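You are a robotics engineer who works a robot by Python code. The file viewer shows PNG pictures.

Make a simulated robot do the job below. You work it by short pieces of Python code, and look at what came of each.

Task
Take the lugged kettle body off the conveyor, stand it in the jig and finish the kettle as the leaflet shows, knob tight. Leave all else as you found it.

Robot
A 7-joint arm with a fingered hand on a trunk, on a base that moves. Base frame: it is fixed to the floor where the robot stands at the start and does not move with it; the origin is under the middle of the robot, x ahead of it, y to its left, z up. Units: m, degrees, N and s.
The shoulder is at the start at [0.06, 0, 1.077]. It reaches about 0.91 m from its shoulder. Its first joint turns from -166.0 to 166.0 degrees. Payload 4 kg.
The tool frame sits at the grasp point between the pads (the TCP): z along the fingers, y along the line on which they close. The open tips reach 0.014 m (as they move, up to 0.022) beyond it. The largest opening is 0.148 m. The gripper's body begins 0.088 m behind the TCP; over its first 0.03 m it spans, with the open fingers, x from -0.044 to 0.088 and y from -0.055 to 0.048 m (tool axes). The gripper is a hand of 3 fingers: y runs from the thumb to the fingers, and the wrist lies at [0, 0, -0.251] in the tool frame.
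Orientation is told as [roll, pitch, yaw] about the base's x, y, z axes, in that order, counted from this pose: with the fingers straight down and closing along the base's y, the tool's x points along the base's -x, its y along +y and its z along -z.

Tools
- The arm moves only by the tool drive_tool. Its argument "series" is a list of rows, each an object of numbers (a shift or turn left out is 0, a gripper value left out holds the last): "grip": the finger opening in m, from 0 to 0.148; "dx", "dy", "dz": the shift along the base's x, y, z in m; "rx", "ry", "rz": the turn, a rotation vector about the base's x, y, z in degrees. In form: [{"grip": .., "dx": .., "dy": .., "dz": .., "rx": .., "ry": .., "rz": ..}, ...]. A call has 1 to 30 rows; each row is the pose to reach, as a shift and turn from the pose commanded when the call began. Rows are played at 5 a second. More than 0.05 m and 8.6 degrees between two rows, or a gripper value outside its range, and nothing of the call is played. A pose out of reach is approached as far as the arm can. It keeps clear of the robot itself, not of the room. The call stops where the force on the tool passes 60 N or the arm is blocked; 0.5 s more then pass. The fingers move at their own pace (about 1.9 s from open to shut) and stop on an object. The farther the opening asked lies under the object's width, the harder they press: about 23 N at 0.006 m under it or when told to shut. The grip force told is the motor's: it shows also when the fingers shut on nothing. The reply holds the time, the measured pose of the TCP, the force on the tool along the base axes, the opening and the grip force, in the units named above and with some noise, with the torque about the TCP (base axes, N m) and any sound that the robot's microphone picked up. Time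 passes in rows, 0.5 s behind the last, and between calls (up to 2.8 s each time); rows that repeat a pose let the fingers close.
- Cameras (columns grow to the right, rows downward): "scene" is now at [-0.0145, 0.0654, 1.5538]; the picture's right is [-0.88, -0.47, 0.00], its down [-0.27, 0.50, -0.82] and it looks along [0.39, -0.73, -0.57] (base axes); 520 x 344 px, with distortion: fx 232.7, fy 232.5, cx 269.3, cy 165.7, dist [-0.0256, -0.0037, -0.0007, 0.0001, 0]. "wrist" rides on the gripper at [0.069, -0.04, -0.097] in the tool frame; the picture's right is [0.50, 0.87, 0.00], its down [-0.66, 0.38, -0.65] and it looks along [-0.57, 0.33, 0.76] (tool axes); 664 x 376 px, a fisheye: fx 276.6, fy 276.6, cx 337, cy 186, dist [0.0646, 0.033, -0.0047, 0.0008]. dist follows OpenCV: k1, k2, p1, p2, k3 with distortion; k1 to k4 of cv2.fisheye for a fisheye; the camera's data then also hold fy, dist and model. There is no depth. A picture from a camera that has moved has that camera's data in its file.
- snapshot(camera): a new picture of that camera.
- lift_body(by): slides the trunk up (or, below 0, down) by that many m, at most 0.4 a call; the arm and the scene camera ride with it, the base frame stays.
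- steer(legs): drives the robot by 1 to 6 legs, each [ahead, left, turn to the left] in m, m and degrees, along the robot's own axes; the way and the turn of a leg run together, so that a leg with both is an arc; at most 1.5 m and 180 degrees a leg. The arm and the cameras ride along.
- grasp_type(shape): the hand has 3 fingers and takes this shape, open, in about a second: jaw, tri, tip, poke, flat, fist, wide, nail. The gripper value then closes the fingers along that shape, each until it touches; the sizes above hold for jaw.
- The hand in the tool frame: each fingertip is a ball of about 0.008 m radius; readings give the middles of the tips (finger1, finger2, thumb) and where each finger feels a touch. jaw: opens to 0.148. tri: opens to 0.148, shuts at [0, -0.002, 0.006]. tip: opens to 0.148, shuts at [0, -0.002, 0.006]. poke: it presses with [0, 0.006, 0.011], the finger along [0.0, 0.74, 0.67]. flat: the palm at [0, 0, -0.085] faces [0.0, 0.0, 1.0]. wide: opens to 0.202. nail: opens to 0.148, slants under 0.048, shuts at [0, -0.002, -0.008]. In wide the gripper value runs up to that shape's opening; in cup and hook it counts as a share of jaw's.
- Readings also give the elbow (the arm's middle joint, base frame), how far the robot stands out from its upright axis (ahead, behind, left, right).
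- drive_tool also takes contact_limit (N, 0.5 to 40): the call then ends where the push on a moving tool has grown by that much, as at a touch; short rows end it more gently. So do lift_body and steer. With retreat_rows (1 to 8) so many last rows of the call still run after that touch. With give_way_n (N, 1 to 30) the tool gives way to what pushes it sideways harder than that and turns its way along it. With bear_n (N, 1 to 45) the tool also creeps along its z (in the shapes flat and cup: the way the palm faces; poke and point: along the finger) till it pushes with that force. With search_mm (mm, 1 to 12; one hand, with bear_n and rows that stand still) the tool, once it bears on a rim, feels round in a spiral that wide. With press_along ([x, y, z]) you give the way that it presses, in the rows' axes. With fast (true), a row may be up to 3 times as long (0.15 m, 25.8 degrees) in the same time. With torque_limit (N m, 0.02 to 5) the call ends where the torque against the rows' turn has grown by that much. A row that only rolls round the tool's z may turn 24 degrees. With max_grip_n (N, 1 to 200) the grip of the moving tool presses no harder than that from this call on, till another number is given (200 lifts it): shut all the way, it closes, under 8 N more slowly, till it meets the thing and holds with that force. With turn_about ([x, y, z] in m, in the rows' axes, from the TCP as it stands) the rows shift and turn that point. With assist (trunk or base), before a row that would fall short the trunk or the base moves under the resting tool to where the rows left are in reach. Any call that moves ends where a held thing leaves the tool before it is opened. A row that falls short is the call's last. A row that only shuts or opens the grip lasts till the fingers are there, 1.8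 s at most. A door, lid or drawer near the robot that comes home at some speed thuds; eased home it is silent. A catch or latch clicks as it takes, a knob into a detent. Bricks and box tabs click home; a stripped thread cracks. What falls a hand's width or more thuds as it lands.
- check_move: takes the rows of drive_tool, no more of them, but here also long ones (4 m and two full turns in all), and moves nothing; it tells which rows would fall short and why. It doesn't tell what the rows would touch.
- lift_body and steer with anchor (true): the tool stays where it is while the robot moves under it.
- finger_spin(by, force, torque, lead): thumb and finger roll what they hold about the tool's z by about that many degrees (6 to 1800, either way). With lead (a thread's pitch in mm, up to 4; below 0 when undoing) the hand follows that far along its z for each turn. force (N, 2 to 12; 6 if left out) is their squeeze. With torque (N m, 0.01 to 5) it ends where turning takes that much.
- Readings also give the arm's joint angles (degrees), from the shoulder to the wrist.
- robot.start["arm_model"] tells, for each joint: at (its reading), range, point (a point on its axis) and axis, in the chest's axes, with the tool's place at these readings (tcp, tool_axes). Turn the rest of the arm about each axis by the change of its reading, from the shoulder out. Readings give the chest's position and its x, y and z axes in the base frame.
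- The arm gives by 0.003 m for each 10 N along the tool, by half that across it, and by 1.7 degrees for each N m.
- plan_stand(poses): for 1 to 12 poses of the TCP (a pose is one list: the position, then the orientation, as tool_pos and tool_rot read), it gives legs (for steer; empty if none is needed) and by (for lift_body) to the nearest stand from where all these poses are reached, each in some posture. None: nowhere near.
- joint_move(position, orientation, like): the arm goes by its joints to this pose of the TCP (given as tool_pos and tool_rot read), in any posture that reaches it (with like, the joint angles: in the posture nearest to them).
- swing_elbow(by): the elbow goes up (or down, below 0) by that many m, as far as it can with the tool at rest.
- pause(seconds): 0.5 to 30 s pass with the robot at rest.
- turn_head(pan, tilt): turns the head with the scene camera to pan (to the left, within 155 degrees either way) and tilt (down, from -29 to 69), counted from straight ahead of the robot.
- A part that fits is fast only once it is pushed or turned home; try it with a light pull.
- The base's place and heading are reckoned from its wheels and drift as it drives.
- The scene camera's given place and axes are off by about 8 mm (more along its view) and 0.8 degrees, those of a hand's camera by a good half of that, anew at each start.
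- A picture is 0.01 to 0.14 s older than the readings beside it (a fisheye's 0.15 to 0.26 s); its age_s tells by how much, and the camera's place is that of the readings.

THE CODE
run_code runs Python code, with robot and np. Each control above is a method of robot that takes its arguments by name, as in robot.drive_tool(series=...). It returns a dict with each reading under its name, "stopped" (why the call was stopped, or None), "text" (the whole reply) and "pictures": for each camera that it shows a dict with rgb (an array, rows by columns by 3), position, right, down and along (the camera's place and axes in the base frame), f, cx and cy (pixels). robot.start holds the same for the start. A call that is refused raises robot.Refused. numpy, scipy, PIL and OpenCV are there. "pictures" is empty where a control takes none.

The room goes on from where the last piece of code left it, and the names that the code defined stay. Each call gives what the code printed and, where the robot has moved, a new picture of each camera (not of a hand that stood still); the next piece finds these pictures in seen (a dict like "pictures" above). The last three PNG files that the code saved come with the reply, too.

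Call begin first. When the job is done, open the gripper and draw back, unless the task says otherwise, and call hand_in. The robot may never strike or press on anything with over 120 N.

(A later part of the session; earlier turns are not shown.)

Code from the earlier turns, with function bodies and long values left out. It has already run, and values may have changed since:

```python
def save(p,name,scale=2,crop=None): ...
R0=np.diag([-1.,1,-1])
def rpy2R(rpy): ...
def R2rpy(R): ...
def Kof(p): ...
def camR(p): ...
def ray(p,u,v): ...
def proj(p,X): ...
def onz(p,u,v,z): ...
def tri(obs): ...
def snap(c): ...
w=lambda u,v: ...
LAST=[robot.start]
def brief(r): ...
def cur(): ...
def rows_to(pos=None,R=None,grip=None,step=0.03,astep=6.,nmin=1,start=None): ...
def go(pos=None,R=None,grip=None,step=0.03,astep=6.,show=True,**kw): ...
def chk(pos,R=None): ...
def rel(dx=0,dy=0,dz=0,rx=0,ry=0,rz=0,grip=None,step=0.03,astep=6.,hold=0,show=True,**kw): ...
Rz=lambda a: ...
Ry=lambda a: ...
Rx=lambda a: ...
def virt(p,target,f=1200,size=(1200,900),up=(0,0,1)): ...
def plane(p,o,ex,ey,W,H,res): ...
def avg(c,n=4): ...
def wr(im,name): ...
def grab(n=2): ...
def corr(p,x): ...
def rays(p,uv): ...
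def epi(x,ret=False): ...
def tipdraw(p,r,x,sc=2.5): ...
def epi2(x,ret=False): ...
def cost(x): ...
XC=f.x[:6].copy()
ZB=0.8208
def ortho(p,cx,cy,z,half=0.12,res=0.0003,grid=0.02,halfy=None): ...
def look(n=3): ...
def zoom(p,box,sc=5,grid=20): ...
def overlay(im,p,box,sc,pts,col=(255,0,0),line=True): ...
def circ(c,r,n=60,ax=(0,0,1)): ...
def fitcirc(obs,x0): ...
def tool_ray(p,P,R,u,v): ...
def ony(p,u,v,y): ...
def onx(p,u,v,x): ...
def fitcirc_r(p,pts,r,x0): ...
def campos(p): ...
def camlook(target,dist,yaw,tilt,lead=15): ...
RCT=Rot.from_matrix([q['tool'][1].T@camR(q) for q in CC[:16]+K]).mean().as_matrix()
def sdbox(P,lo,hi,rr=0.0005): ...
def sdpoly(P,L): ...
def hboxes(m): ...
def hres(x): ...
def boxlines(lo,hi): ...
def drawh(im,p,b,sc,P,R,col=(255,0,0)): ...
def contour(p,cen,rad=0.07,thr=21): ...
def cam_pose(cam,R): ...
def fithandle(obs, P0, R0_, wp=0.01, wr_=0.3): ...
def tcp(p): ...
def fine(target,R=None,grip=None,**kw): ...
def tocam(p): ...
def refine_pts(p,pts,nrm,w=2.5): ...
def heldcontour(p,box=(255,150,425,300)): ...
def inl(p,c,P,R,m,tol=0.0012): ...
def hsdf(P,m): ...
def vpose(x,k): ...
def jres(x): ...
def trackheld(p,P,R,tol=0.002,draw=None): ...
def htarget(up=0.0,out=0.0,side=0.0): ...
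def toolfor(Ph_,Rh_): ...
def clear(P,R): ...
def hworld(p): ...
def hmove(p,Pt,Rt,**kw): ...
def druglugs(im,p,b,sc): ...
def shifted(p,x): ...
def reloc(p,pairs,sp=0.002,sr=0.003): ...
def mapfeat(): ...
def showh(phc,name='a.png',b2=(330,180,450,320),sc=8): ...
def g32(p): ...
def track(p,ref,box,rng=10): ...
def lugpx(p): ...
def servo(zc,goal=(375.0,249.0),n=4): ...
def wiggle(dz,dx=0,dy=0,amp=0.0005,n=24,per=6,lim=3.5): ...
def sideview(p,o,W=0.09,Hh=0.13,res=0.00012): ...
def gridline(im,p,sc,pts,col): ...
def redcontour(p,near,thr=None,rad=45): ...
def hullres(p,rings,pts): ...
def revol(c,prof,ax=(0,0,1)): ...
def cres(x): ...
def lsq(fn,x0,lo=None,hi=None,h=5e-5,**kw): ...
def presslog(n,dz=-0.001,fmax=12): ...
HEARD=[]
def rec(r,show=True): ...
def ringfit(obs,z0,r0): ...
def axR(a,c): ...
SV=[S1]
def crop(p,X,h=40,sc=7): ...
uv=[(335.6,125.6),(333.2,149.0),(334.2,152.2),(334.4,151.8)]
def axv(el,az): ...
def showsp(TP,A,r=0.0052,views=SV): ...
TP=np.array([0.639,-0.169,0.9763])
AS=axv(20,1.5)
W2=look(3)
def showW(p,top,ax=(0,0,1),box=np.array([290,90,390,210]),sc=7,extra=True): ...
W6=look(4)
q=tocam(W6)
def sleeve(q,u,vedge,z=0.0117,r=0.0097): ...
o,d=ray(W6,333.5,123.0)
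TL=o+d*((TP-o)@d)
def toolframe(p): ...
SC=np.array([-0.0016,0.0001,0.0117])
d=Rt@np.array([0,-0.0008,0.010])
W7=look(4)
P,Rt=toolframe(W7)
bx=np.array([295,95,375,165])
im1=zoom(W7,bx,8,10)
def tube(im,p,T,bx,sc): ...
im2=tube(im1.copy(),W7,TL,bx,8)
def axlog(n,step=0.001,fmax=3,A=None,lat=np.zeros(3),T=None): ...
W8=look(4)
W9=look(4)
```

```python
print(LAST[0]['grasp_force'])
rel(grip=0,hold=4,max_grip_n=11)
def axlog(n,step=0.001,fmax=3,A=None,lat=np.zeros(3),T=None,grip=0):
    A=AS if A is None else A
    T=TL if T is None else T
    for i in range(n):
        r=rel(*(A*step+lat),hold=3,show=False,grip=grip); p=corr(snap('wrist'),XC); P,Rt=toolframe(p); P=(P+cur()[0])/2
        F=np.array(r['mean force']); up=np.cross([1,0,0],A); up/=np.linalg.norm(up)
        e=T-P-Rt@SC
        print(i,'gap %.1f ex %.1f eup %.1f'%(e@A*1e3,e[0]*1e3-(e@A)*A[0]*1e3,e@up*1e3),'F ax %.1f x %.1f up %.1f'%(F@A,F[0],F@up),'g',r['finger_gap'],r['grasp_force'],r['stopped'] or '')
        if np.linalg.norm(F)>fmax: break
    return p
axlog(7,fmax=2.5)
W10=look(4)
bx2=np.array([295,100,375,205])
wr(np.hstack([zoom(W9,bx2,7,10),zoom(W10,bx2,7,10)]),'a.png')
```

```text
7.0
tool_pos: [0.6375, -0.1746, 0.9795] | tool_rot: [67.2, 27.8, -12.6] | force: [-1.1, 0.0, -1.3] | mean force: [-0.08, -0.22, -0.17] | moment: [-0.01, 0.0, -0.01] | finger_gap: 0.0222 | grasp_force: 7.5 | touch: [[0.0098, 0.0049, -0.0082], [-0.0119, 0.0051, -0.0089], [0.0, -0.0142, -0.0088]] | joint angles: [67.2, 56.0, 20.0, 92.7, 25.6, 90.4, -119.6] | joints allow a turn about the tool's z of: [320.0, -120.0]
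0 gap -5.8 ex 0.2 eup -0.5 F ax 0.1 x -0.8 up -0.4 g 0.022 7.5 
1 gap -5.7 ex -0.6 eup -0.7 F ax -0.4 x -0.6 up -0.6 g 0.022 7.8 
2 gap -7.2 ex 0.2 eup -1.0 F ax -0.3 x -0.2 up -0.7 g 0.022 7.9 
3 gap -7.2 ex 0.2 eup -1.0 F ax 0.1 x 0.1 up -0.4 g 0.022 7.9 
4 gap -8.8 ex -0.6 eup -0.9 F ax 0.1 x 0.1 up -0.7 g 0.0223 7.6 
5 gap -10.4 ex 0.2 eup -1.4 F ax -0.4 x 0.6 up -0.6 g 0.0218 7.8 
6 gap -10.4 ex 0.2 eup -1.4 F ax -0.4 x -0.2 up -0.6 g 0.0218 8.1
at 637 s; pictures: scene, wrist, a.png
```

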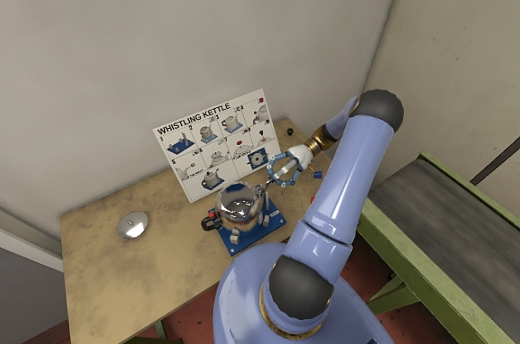

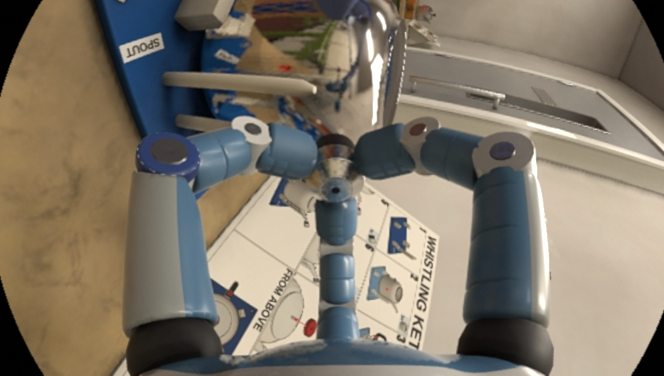

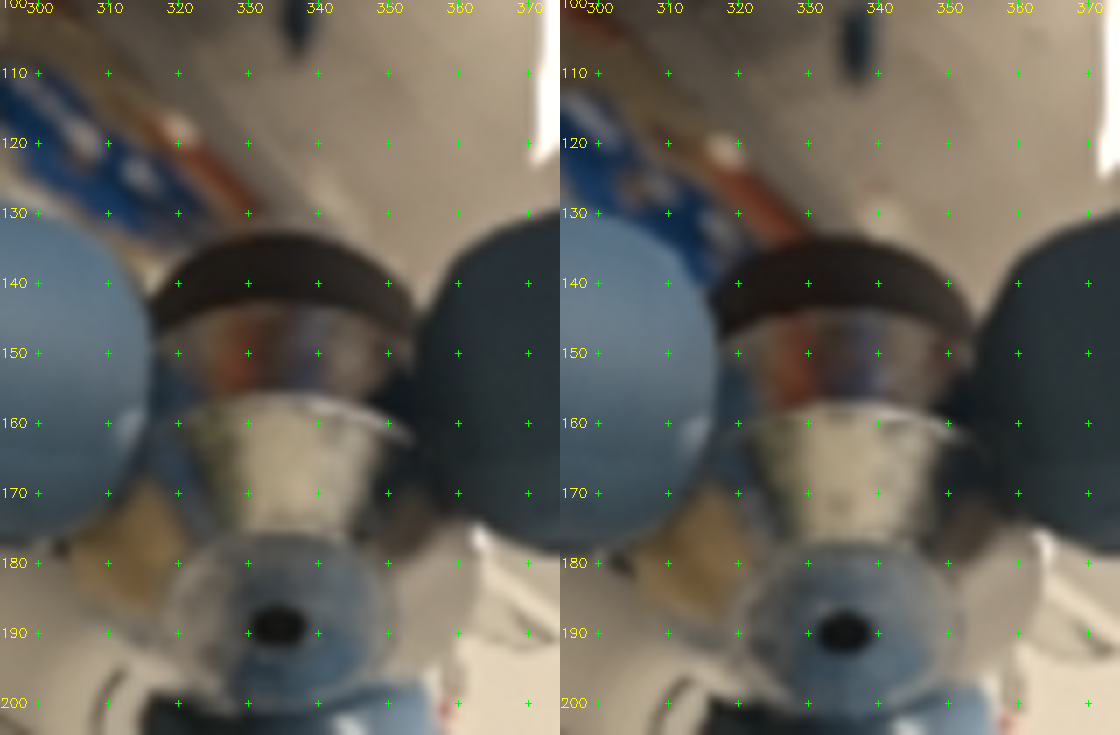

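```python
axlog(8,fmax=3.5,lat=np.array([0,0,-0.0002]))
W11=look(4)
wr(np.hstack([zoom(W10,bx2,7,10),zoom(W11,bx2,7,10)]),'a.png')
print([l for l in LAST[0]['text'].split('\n') if l.startswith(('fingertips','touch'))])
```

```text
0 gap -10.8 ex 0.1 eup -0.2 F ax -0.2 x -0.2 up -0.3 g 0.0215 9.7 
1 gap -12.3 ex 1.6 eup -1.2 F ax -0.7 x -0.2 up 0.1 g 0.0216 10.4 
2 gap -12.7 ex 1.5 eup -1.3 F ax -2.4 x -0.3 up 0.1 g 0.0217 11.1 
3 gap -12.8 ex 1.5 eup -1.4 F ax -2.3 x -0.8 up -0.0 g 0.0219 11.4 
4 gap -13.4 ex 0.3 eup -0.2 F ax -4.9 x -0.8 up 1.1 g 0.0219 10.8 
['fingertips: [[0.0154, 0.0073, -0.0095], [-0.0155, 0.008, -0.0098], [-0.0001, -0.0189, -0.0094]]', 'touch: [[0.0103, 0.005, -0.0087], [-0.0116, 0.0055, -0.0088], [-0.0001, -0.0133, -0.0085]]']
at 643 s; pictures: scene, wrist, a.png
```

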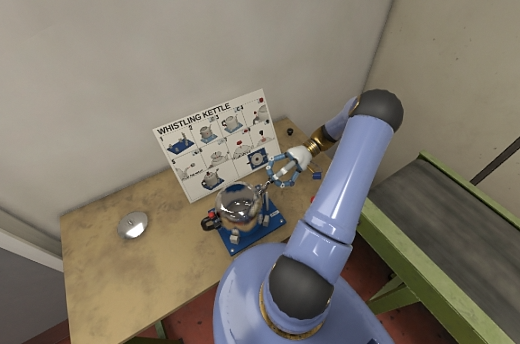

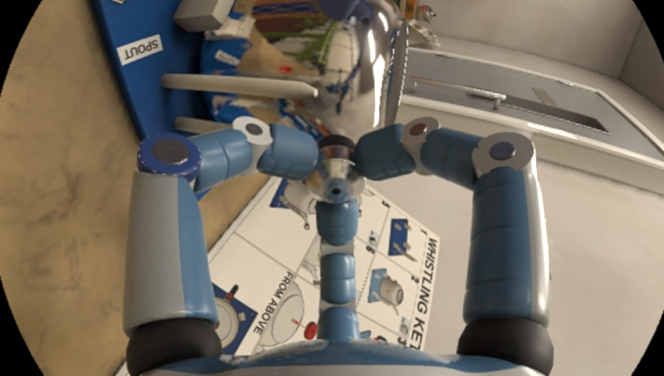

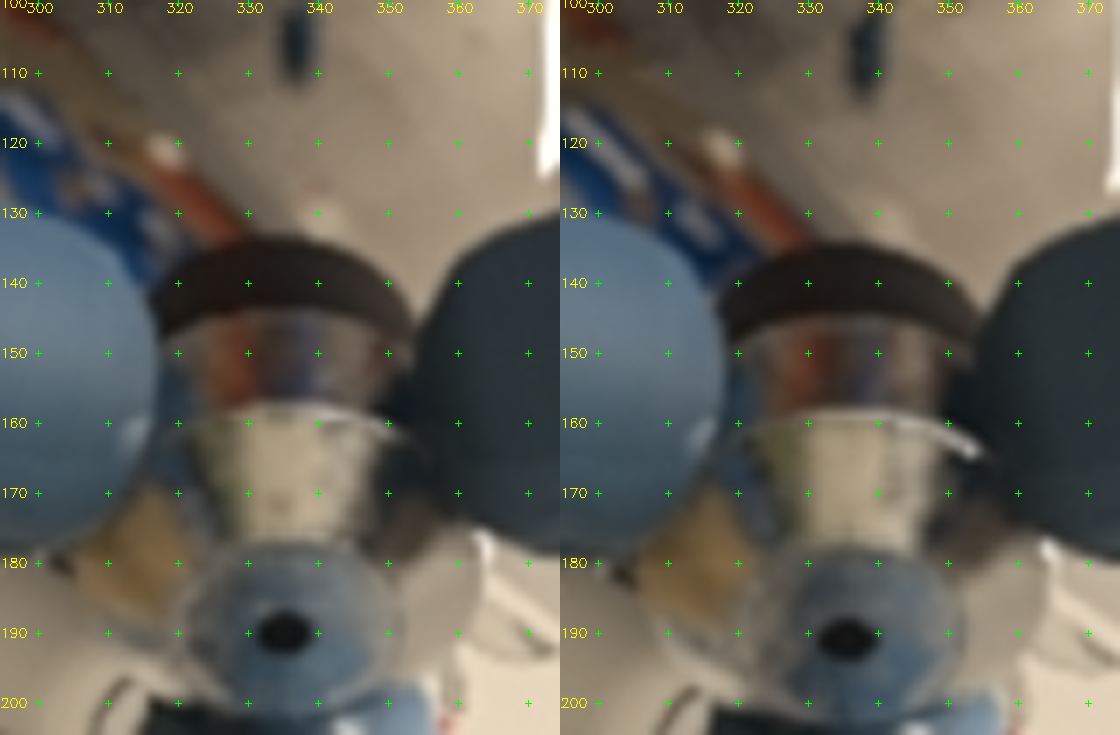

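```python
nH=len(HEARD)
for k in range(7):
    axlog(1,fmax=3.5,lat=np.array([0,0,-0.0003]))
    if len(HEARD)>nH or np.linalg.norm(LAST[0]['mean force'])>14: break
W12=look(4)
wr(np.hstack([zoom(W11,bx2,7,10),zoom(W12,bx2,7,10)]),'a.png')
print([l for l in LAST[0]['text'].split('\n') if l.startswith(('fingertips','touch'))])
```

```text
0 gap -13.5 ex 0.3 eup -0.1 F ax -5.5 x -0.7 up 1.7 g 0.0219 11.5 
0 gap -15.1 ex 0.8 eup 0.2 F ax -8.2 x -1.0 up 3.1 g 0.022 11.0 
** 645.3 ['heard: snap']
0 gap -15.6 ex 0.7 eup -0.0 F ax -10.1 x -1.0 up 1.4 g 0.0224 10.8 
['fingertips: [[0.0146, 0.0085, -0.0099], [-0.0148, 0.0079, -0.01], [0.0002, -0.0172, -0.0092]]', 'touch: [[0.0106, 0.0056, -0.0095], [-0.011, 0.0063, -0.01], [-0.0002, -0.013, -0.0098]]']
at 646 s; pictures: scene, wrist, a.png
```

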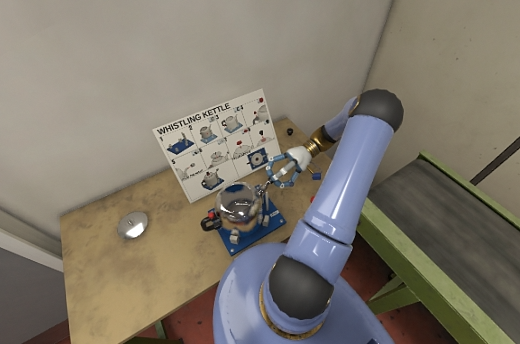

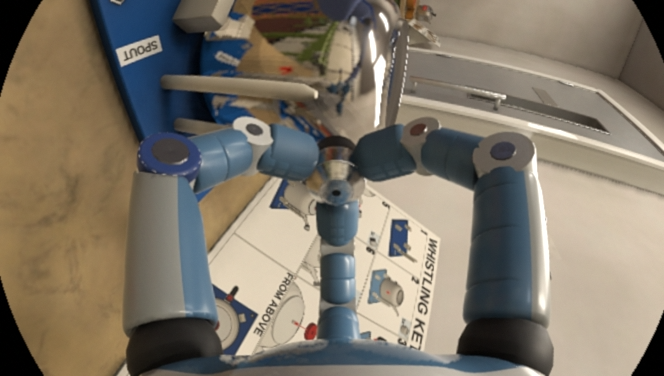

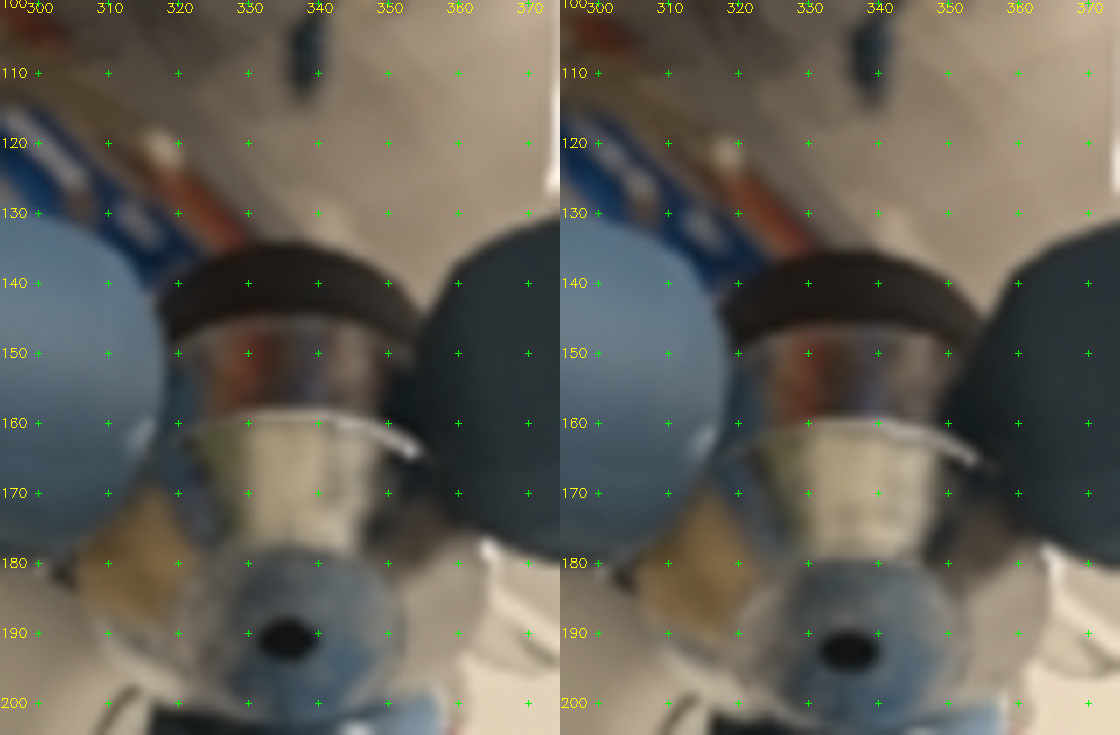

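```python
for k in range(9):
    axlog(1,step=-0.001,fmax=30,lat=np.array([0,0,0.0002]) if k<5 else np.zeros(3))
    if np.array(LAST[0]['mean force'])@AS>1.2: break
rel(*(AS*0.0007),hold=2,grip=0)
rel(grip=0.04,hold=4)
rel(*(-AS*0.05),step=0.01,contact_limit=3)
W13=look(4); wr(zoom(W13,np.array([260,40,420,180]),6),'a.png')
```

```text
0 gap -15.1 ex 0.8 eup 0.2 F ax -7.3 x -0.5 up 1.6 g 0.0228 11.3 
0 gap -15.1 ex 0.8 eup 0.2 F ax -7.1 x -0.6 up 1.8 g 0.0228 10.9 
0 gap -14.7 ex 1.1 eup -0.1 F ax -4.7 x 0.0 up 0.5 g 0.0225 11.2 
0 gap -13.8 ex 0.9 eup -0.3 F ax -2.9 x -1.1 up -0.3 g 0.0221 10.8 
0 gap -13.4 ex 0.7 eup -0.4 F ax -3.4 x -1.4 up -0.1 g 0.0221 10.2 
0 gap -12.1 ex 0.6 eup -0.3 F ax -1.5 x -0.2 up -0.7 g 0.0212 7.4 
0 gap -11.9 ex 0.6 eup 0.0 F ax -0.6 x -0.2 up -0.5 g 0.0217 7.8 
0 gap -10.6 ex -0.9 eup -0.3 F ax 1.3 x 0.1 up -1.4 g 0.0212 8.1 
tool_pos: [0.6371, -0.169, 0.9776] | tool_rot: [67.2, 27.8, -12.6] | force: [0.1, -0.9, -1.2] | mean force: [-0.28, -0.19, -0.81] | moment: [-0.03, 0.0, 0.04] | finger_gap: 0.0212 | grasp_force: 8.0 | touch: [[0.0093, 0.0053, -0.009], [-0.0109, 0.006, -0.0093], [-0.0001, -0.0127, -0.0079]] | joint angles: [67.0, 55.9, 20.3, 93.9, 25.8, 89.2, -119.8] | joints allow a turn about the tool's z of: [320.0, -120.0]
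tool_pos: [0.6372, -0.1687, 0.9777] | tool_rot: [67.2, 27.8, -12.6] | force: [0.6, 0.3, -0.1] | mean force: [-0.01, -0.22, -0.23] | moment: [-0.01, 0.0, -0.02] | finger_gap: 0.0387 | grasp_force: 0.1 | joint angles: [67.0, 55.9, 20.3, 94.0, 25.8, 89.2, -119.8] | joints allow a turn about the tool's z of: [320.0, -120.0]
tool_pos: [0.6367, -0.2158, 0.9942] | tool_rot: [67.2, 27.8, -12.6] | force: [-0.4, 0.8, 0.4] | moment: [-0.01, 0.01, 0.0] | finger_gap: 0.0387 | grasp_force: 0.0 | joint angles: [68.4, 57.7, 19.4, 84.4, 24.2, 97.4, -117.8] | joints allow a turn about the tool's z of: [310.0, -120.0]
at 659 s; pictures: scene, wrist, a.png
```

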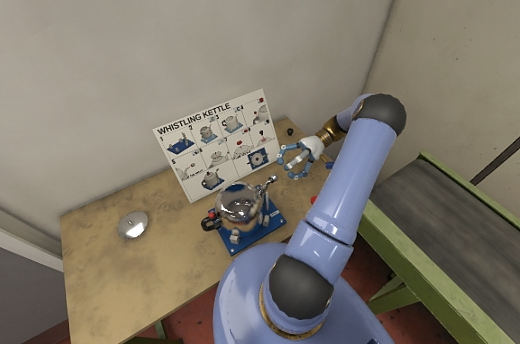

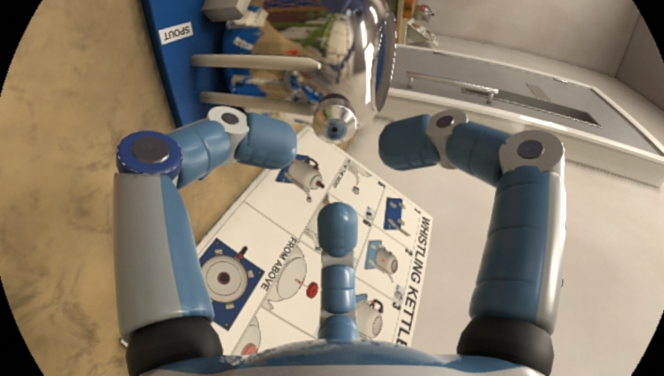

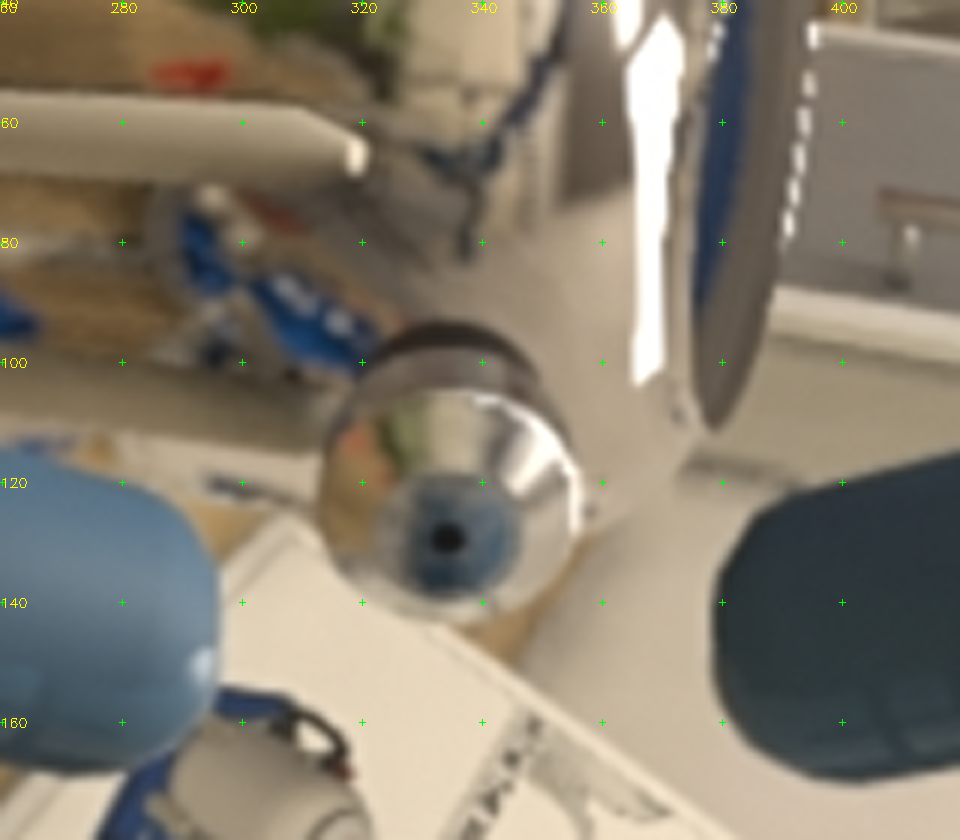

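```python
rel(*(-AS*0.03+np.array([0,0,0.05])),show=False)
go([0.64,-0.22,1.10],Rz(-15)@R0,astep=7)
rec(robot.grasp_type(shape='jaw'),False)
rec(robot.turn_head(pan=10,tilt=52),False)
go([0.74,-0.12,1.08],Rz(15)@Ry(0)@R0 if False else Rz(-25)@R0)
L1=look(6)
# leaflet rectified
b0=np.array([0.81,0.085,ZB]);b1=np.array([0.80,-0.333,ZB]);t0=np.array([0.954,0.079,1.089]);t1=np.array([0.942,-0.338,1.087])
ex=(t1-t0)/np.linalg.norm(t1-t0); ey=(b0-t0)/np.linalg.norm(b0-t0)
wr(plane(L1,t0,ex,ey,1050,770,0.0004),'a.png')
chk([0.84,0.29,0.84],Rz(-25)@R0)
```

```text
tool_pos: [0.6418, -0.2214, 1.0995] | tool_rot: [0.2, -0.2, -14.6] | force: [0.0, 1.5, 0.4] | moment: [-0.01, 0.03, 0.01] | finger_gap: 0.0387 | grasp_force: 0.1 | joint angles: [54.1, 7.4, 21.7, 112.3, -2.8, 60.7, -106.5] | joints allow a turn about the tool's z of: [280.0, -70.0]
tool_pos: [0.7386, -0.117, 1.0815] | tool_rot: [-0.3, 0.1, -25.1] | force: [-0.2, -0.5, -0.1] | moment: [-0.01, 0.01, 0.03] | finger_gap: 0.148 | grasp_force: 0.1 | joint angles: [36.2, 17.3, 26.0, 104.0, -8.9, 60.9, -71.8] | joints allow a turn about the tool's z of: [260.0, -150.0]
every row is in reach
fingertips at the last pose, as now bent (base frame): [[0.794, 0.356, 0.832], [0.924, 0.295, 0.832], [0.806, 0.214, 0.832]]
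at 667 s; pictures: scene, wrist, a.png
```

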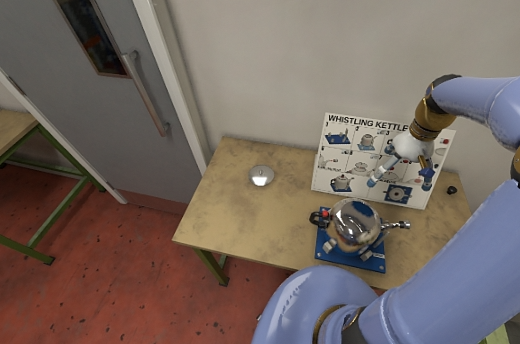

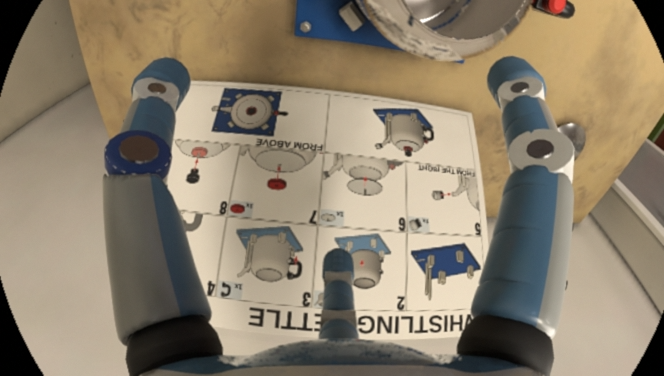

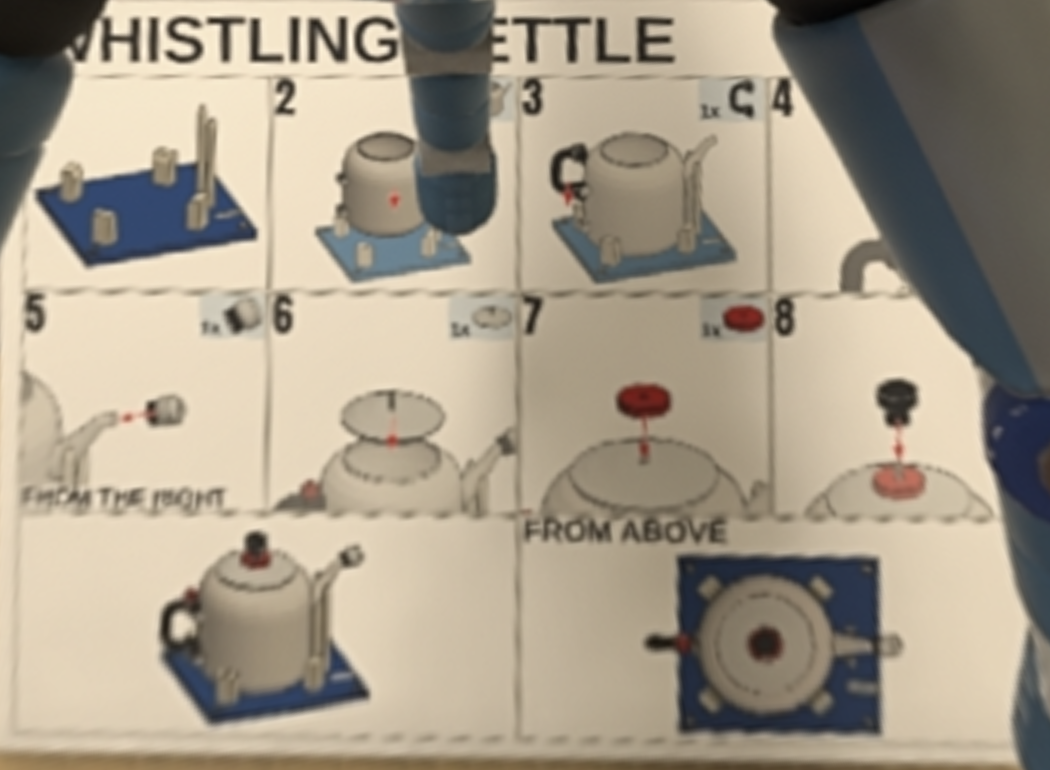

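```python
go([0.643,-0.044,1.06],Rz(-25)@R0)
M1=look(4)
go([0.643,-0.044,1.06],Rz(-115)@R0,astep=8)
M2=look(4)
wr(np.hstack([ortho(M,0.643,-0.044,0.983,0.075,0.00025,0.02) for M in (M1,M2)]),'a.png')
go([0.70,0.2,1.06],Rz(-60)@R0)
go([0.80,0.29,0.93],Rz(-30)@R0)
D1=look(4)
wr(zoom(D1,np.array([230,40,450,260]),4),'b.png')
```

```text
tool_pos: [0.6436, -0.0466, 1.0578] | tool_rot: [-0.3, 0.0, -24.9] | force: [-1.2, -1.1, 0.6] | moment: [0.05, -0.01, -0.01] | finger_gap: 0.148 | grasp_force: 0.1 | joint angles: [34.9, 1.2, 28.8, 127.6, -1.0, 51.3, -70.5] | joints allow a turn about the tool's z of: [240.0, -100.0]
tool_pos: [0.644, -0.0444, 1.0598] | tool_rot: [0.3, -0.1, -115.2] | force: [-0.8, 1.0, 0.5] | moment: [-0.01, -0.02, -0.02] | finger_gap: 0.148 | grasp_force: 0.0 | joint angles: [31.4, 0.7, 25.7, 127.7, -0.7, 51.4, 20.2] | joints allow a turn about the tool's z of: [150.0, -190.0]
tool_pos: [0.7003, 0.1997, 1.0603] | tool_rot: [-0.1, 0.3, -60.0] | force: [0.2, 0.1, -0.3] | moment: [0.03, -0.02, -0.02] | finger_gap: 0.148 | grasp_force: 0.0 | joint angles: [6.0, 22.9, 43.8, 105.3, -18.0, 59.1, 15.1] | joints allow a turn about the tool's z of: [170.0, -220.0]
tool_pos: [0.8007, 0.2929, 0.9302] | tool_rot: [0.0, -0.1, -29.8] | force: [-0.7, 0.4, 0.1] | moment: [0.0, -0.03, 0.02] | finger_gap: 0.148 | grasp_force: 0.0 | joint angles: [-9.7, 55.5, 39.6, 77.0, -37.2, 60.5, -4.9] | joints allow a turn about the tool's z of: [230.0, -180.0]
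at 677 s; pictures: scene, wrist, a.png, b.png
```

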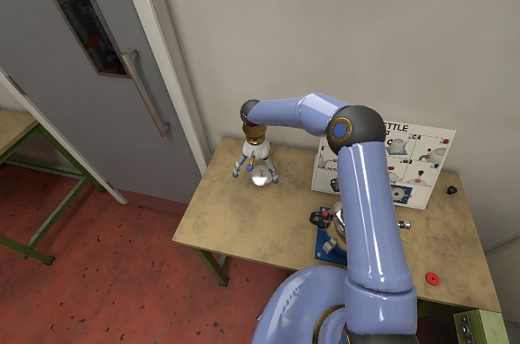

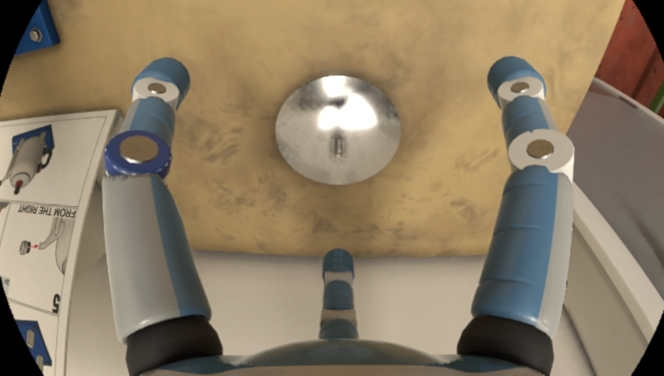

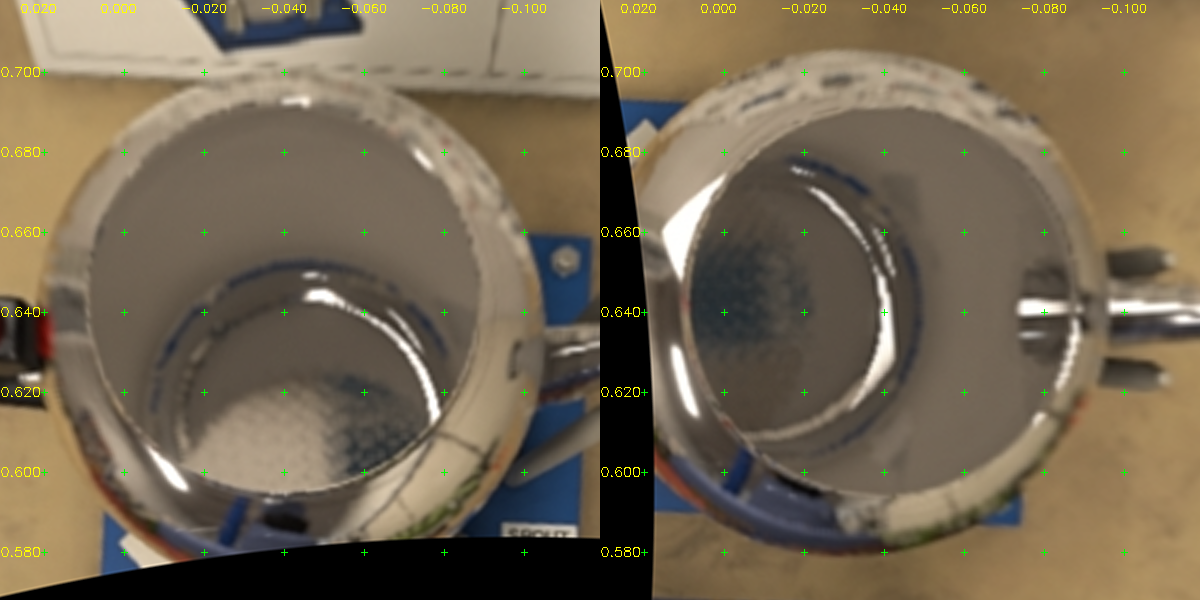

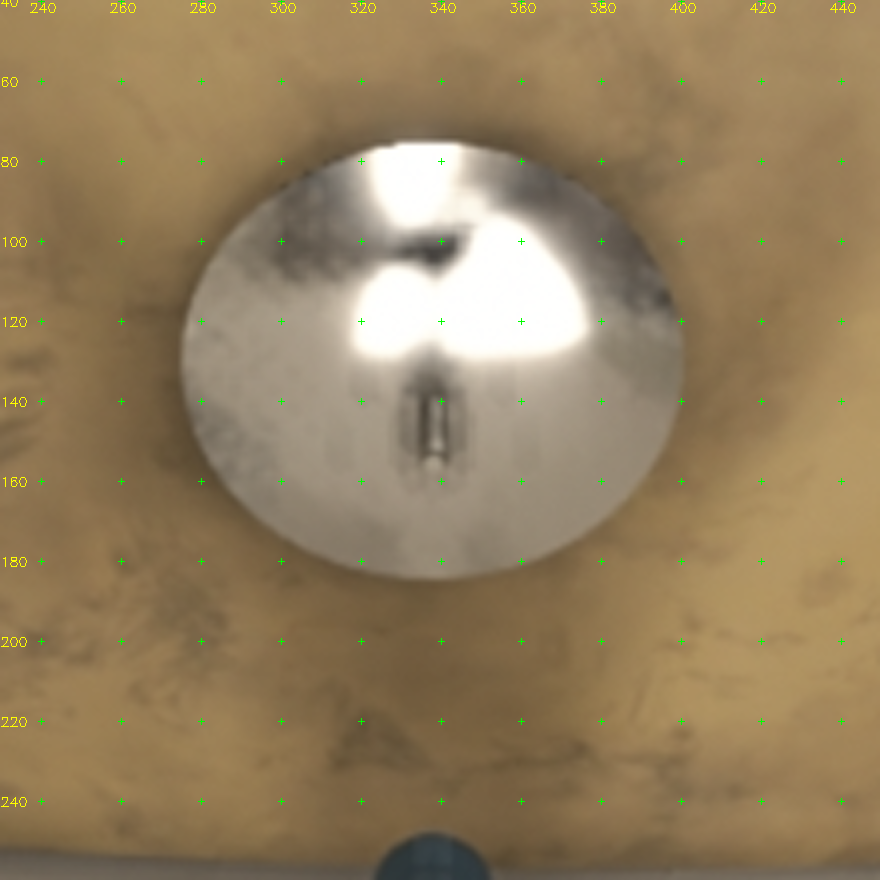

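```python
go([0.83,0.29,0.905],Rz(-100)@R0,grip=0.09,astep=8)
D2=look(4)
Rl=axR([0.58,0.1,-0.81],[-1,-0.17,0])
chk([0.775,0.28,0.87],Rl)
go([0.77,0.28,0.91],Rl)
go([0.775,0.28,0.872],Rl,contact_limit=3)
D3=look(5)
wr(zoom(D2,np.array([230,40,450,260]),4),'a.png')
wr(zoom(D3,np.array([230,90,450,250]),5),'b.png')
```

```text
tool_pos: [0.8297, 0.2883, 0.9039] | tool_rot: [0.1, -0.1, -100.3] | force: [-0.3, -0.5, 0.2] | moment: [-0.01, -0.01, 0.02] | finger_gap: 0.0885 | grasp_force: 0.0 | joint angles: [-17.5, 57.6, 24.4, 69.6, -24.5, 57.8, 55.2] | joints allow a turn about the tool's z of: [160.0, -240.0]
every row is in reach
fingertips at the last pose, as now bent (base frame): [[0.748, 0.322, 0.85], [0.819, 0.288, 0.896], [0.764, 0.232, 0.85]]
tool_pos: [0.7688, 0.2812, 0.9114] | tool_rot: [20.3, -30.3, -26.2] | force: [0.4, 0.1, 0.4] | moment: [0.01, 0.04, 0.01] | finger_gap: 0.0893 | grasp_force: 0.1 | joint angles: [-40.5, 36.9, 1.7, 118.8, -110.6, 20.3, 78.7] | joints allow a turn about the tool's z of: [150.0, -310.0]
tool_pos: [0.7738, 0.279, 0.8717] | tool_rot: [19.9, -30.5, -25.8] | force: [-0.4, -0.5, -0.6] | moment: [-0.01, 0.01, 0.04] | finger_gap: 0.0893 | grasp_force: 0.3 | joint angles: [-36.7, 43.4, 5.4, 117.0, -120.3, 24.1, 86.5] | joints allow a turn about the tool's z of: [150.0, -310.0]
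at 686 s; pictures: scene, wrist, a.png, b.png
```

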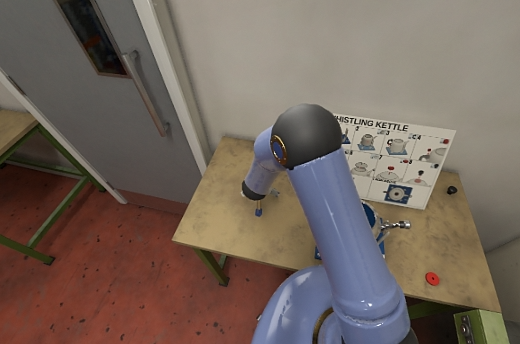

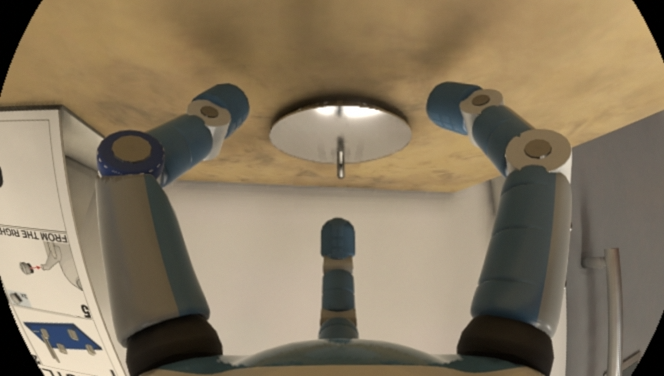

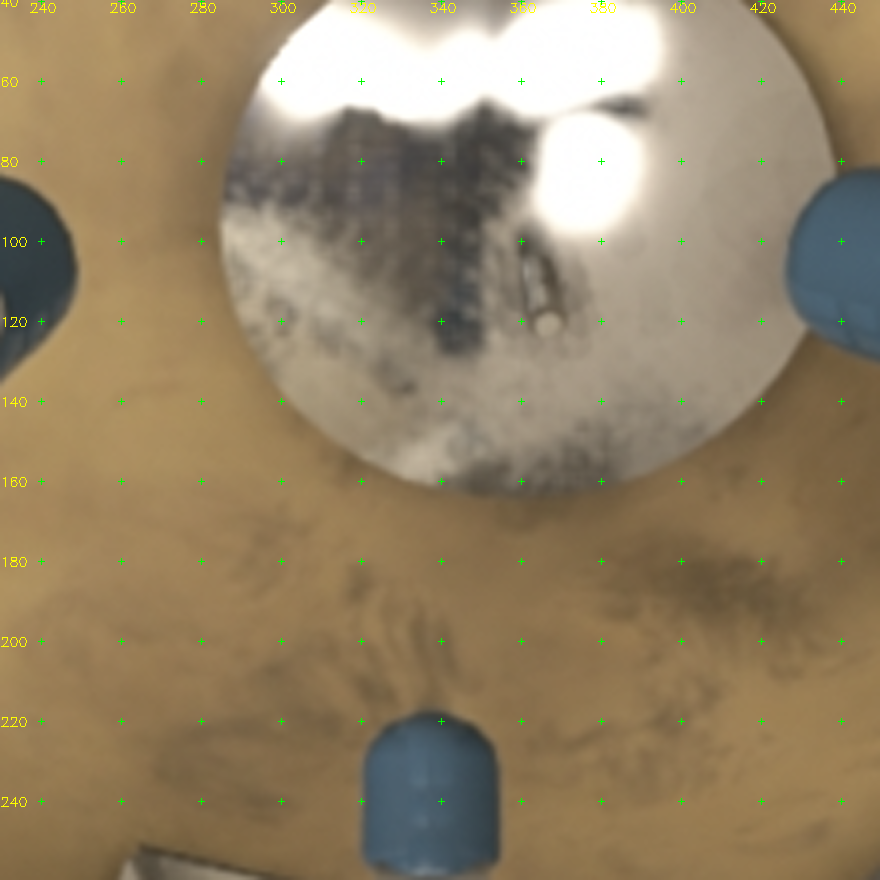

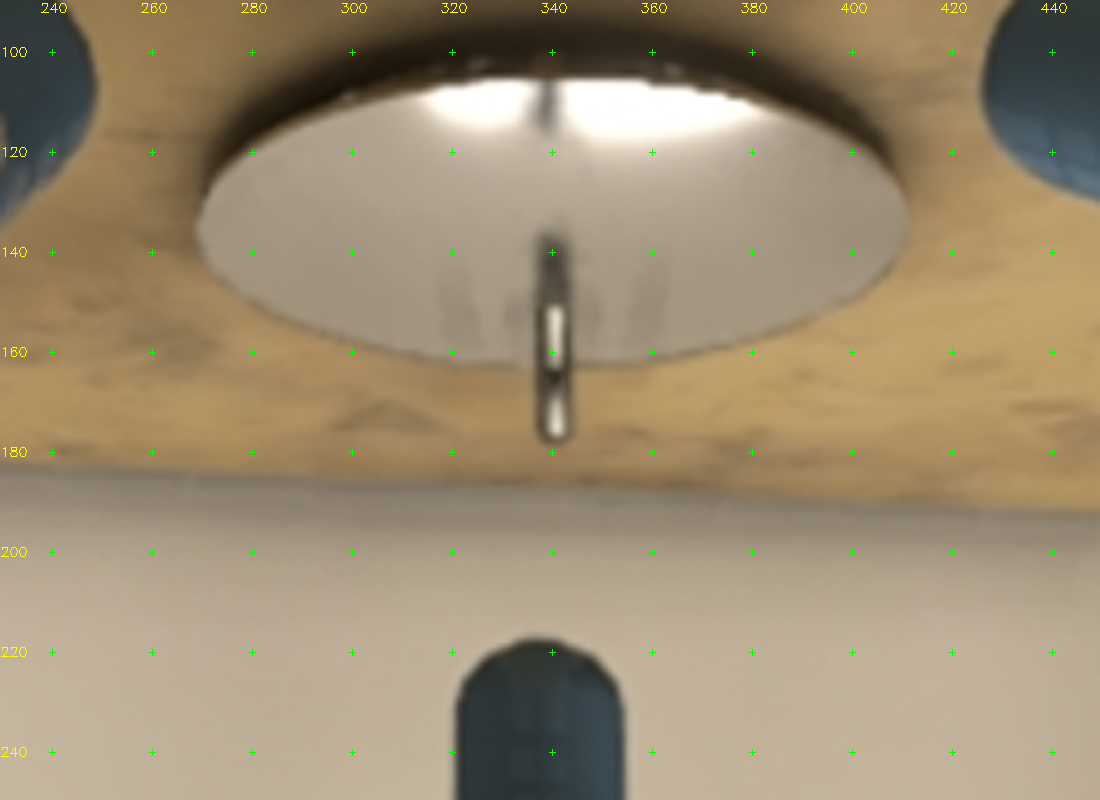

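```python
ST,res=tri([(D1,338.3,155.7),(D2,366.8,120.5),(D3,340.5,177.0)]); print(ST,res)
from scipy.optimize import least_squares
rim={0:[(275.3,130),(400.6,128),(338,75.2),(338,184.3)],1:[(284.8,97),(362,163.5),(313,40),(421,40)],2:[(269,135),(411,133),(340,105),(340,163.2)]}
Ds=[D1,D2,D3]
def rs(x):
    out=[]
    for k,pts in rim.items():
        for u,v in pts:
            X=onz(Ds[k],u,v,x[2]); o,d=ray(Ds[k],u,v); out.append((np.hypot(X[0]-x[0],X[1]-x[1])-x[3])*abs(d[2]))
    return out
s_=least_squares(rs,[ST[0],ST[1],0.83,0.05]); print(s_.x,np.round(s_.fun,4))
LC=s_.x
o,d=ray(D3,340,150.5); t=((ST[:2]-o[:2])@d[:2])/(d[:2]@d[:2]); print('stud base',o+d*t)
print('stud dia',7.0/276.6*np.linalg.norm(ST-D3['position']))
im=zoom(D3,np.array([250,80,430,200]),6,0)
for c in revol([LC[0],LC[1],0],[(LC[3],LC[2]),(LC[3],LC[2]-0.003),(0.047,ZB)]): overlay(im,D3,np.array([250,80,430,200]),6,c)
wr(np.vstack([im,(np.clip(zoom(D3,np.array([250,80,430,140]),6,0)*2.5,0,255)).astype(np.uint8)]),'a.png')
```

```text
[0.8468 0.2933 0.8583] [0.0013, 0.0008, 0.0009]
[0.84788052 0.29352437 0.82898026 0.05372635] [ 0.     -0.001  -0.0009  0.0003  0.0012 -0.0005  0.0001  0.0006 -0.0003
  0.0001  0.0003  0.    ]
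stud base [0.84670596 0.29381673 0.83702385]
stud dia 0.00509131487906678
at 686 s; pictures: a.png
```

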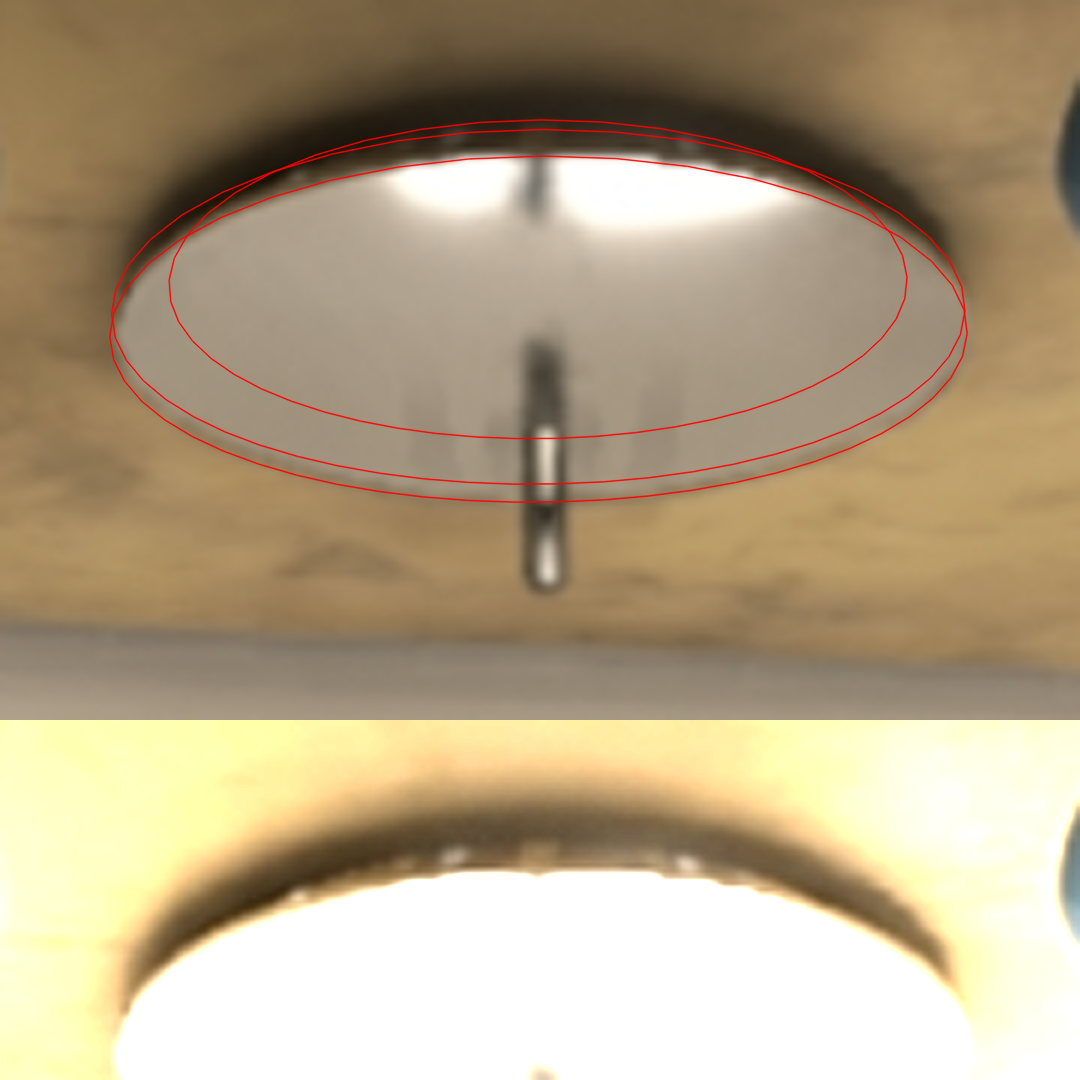

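```python
RL=Rz(-30)@R0
rel(dz=0.05,show=False)
go([0.82,0.29,0.93],RL)
rec(robot.grasp_type(shape='nail'),False)
rel(grip=0.025,hold=3)
go([0.8472,0.2934,0.872],RL,contact_limit=3)
D4=look(4)
im,box=crop(D4,ST,60,7)
overlay(im,D4,box,7,circ([0.8472,0.2934,0.8585],0.0025,24)); overlay(im,D4,box,7,circ([0.8472,0.2934,0.837],0.0025,24))
wr(im,'a.png')
```

```text
tool_pos: [0.8202, 0.2895, 0.929] | tool_rot: [-0.1, -0.1, -29.9] | force: [0.2, 0.5, 0.5] | moment: [-0.02, -0.01, 0.02] | finger_gap: 0.0893 | grasp_force: 0.3 | joint angles: [-13.3, 55.9, 32.5, 71.7, -30.7, 61.0, -10.9] | joints allow a turn about the tool's z of: [230.0, -180.0]
tool_pos: [0.8205, 0.2893, 0.929] | tool_rot: [0.0, -0.3, -29.9] | force: [0.3, 0.1, 0.1] | mean force: [-0.05, -0.14, -0.04] | moment: [0.03, 0.01, 0.0] | finger_gap: 0.024 | grasp_force: 0.1 | joint angles: [-13.3, 55.7, 32.4, 71.9, -30.8, 60.8, -10.8] | joints allow a turn about the tool's z of: [230.0, -180.0]
tool_pos: [0.8473, 0.2937, 0.8735] | tool_rot: [0.1, 0.1, -29.9] | force: [1.3, 0.7, 0.5] | moment: [-0.02, 0.0, 0.0] | finger_gap: 0.0241 | grasp_force: 0.0 | joint angles: [-15.2, 65.1, 30.4, 62.7, -31.9, 59.8, -13.5] | joints allow a turn about the tool's z of: [220.0, -170.0]
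at 696 s; pictures: scene, wrist, a.png
```

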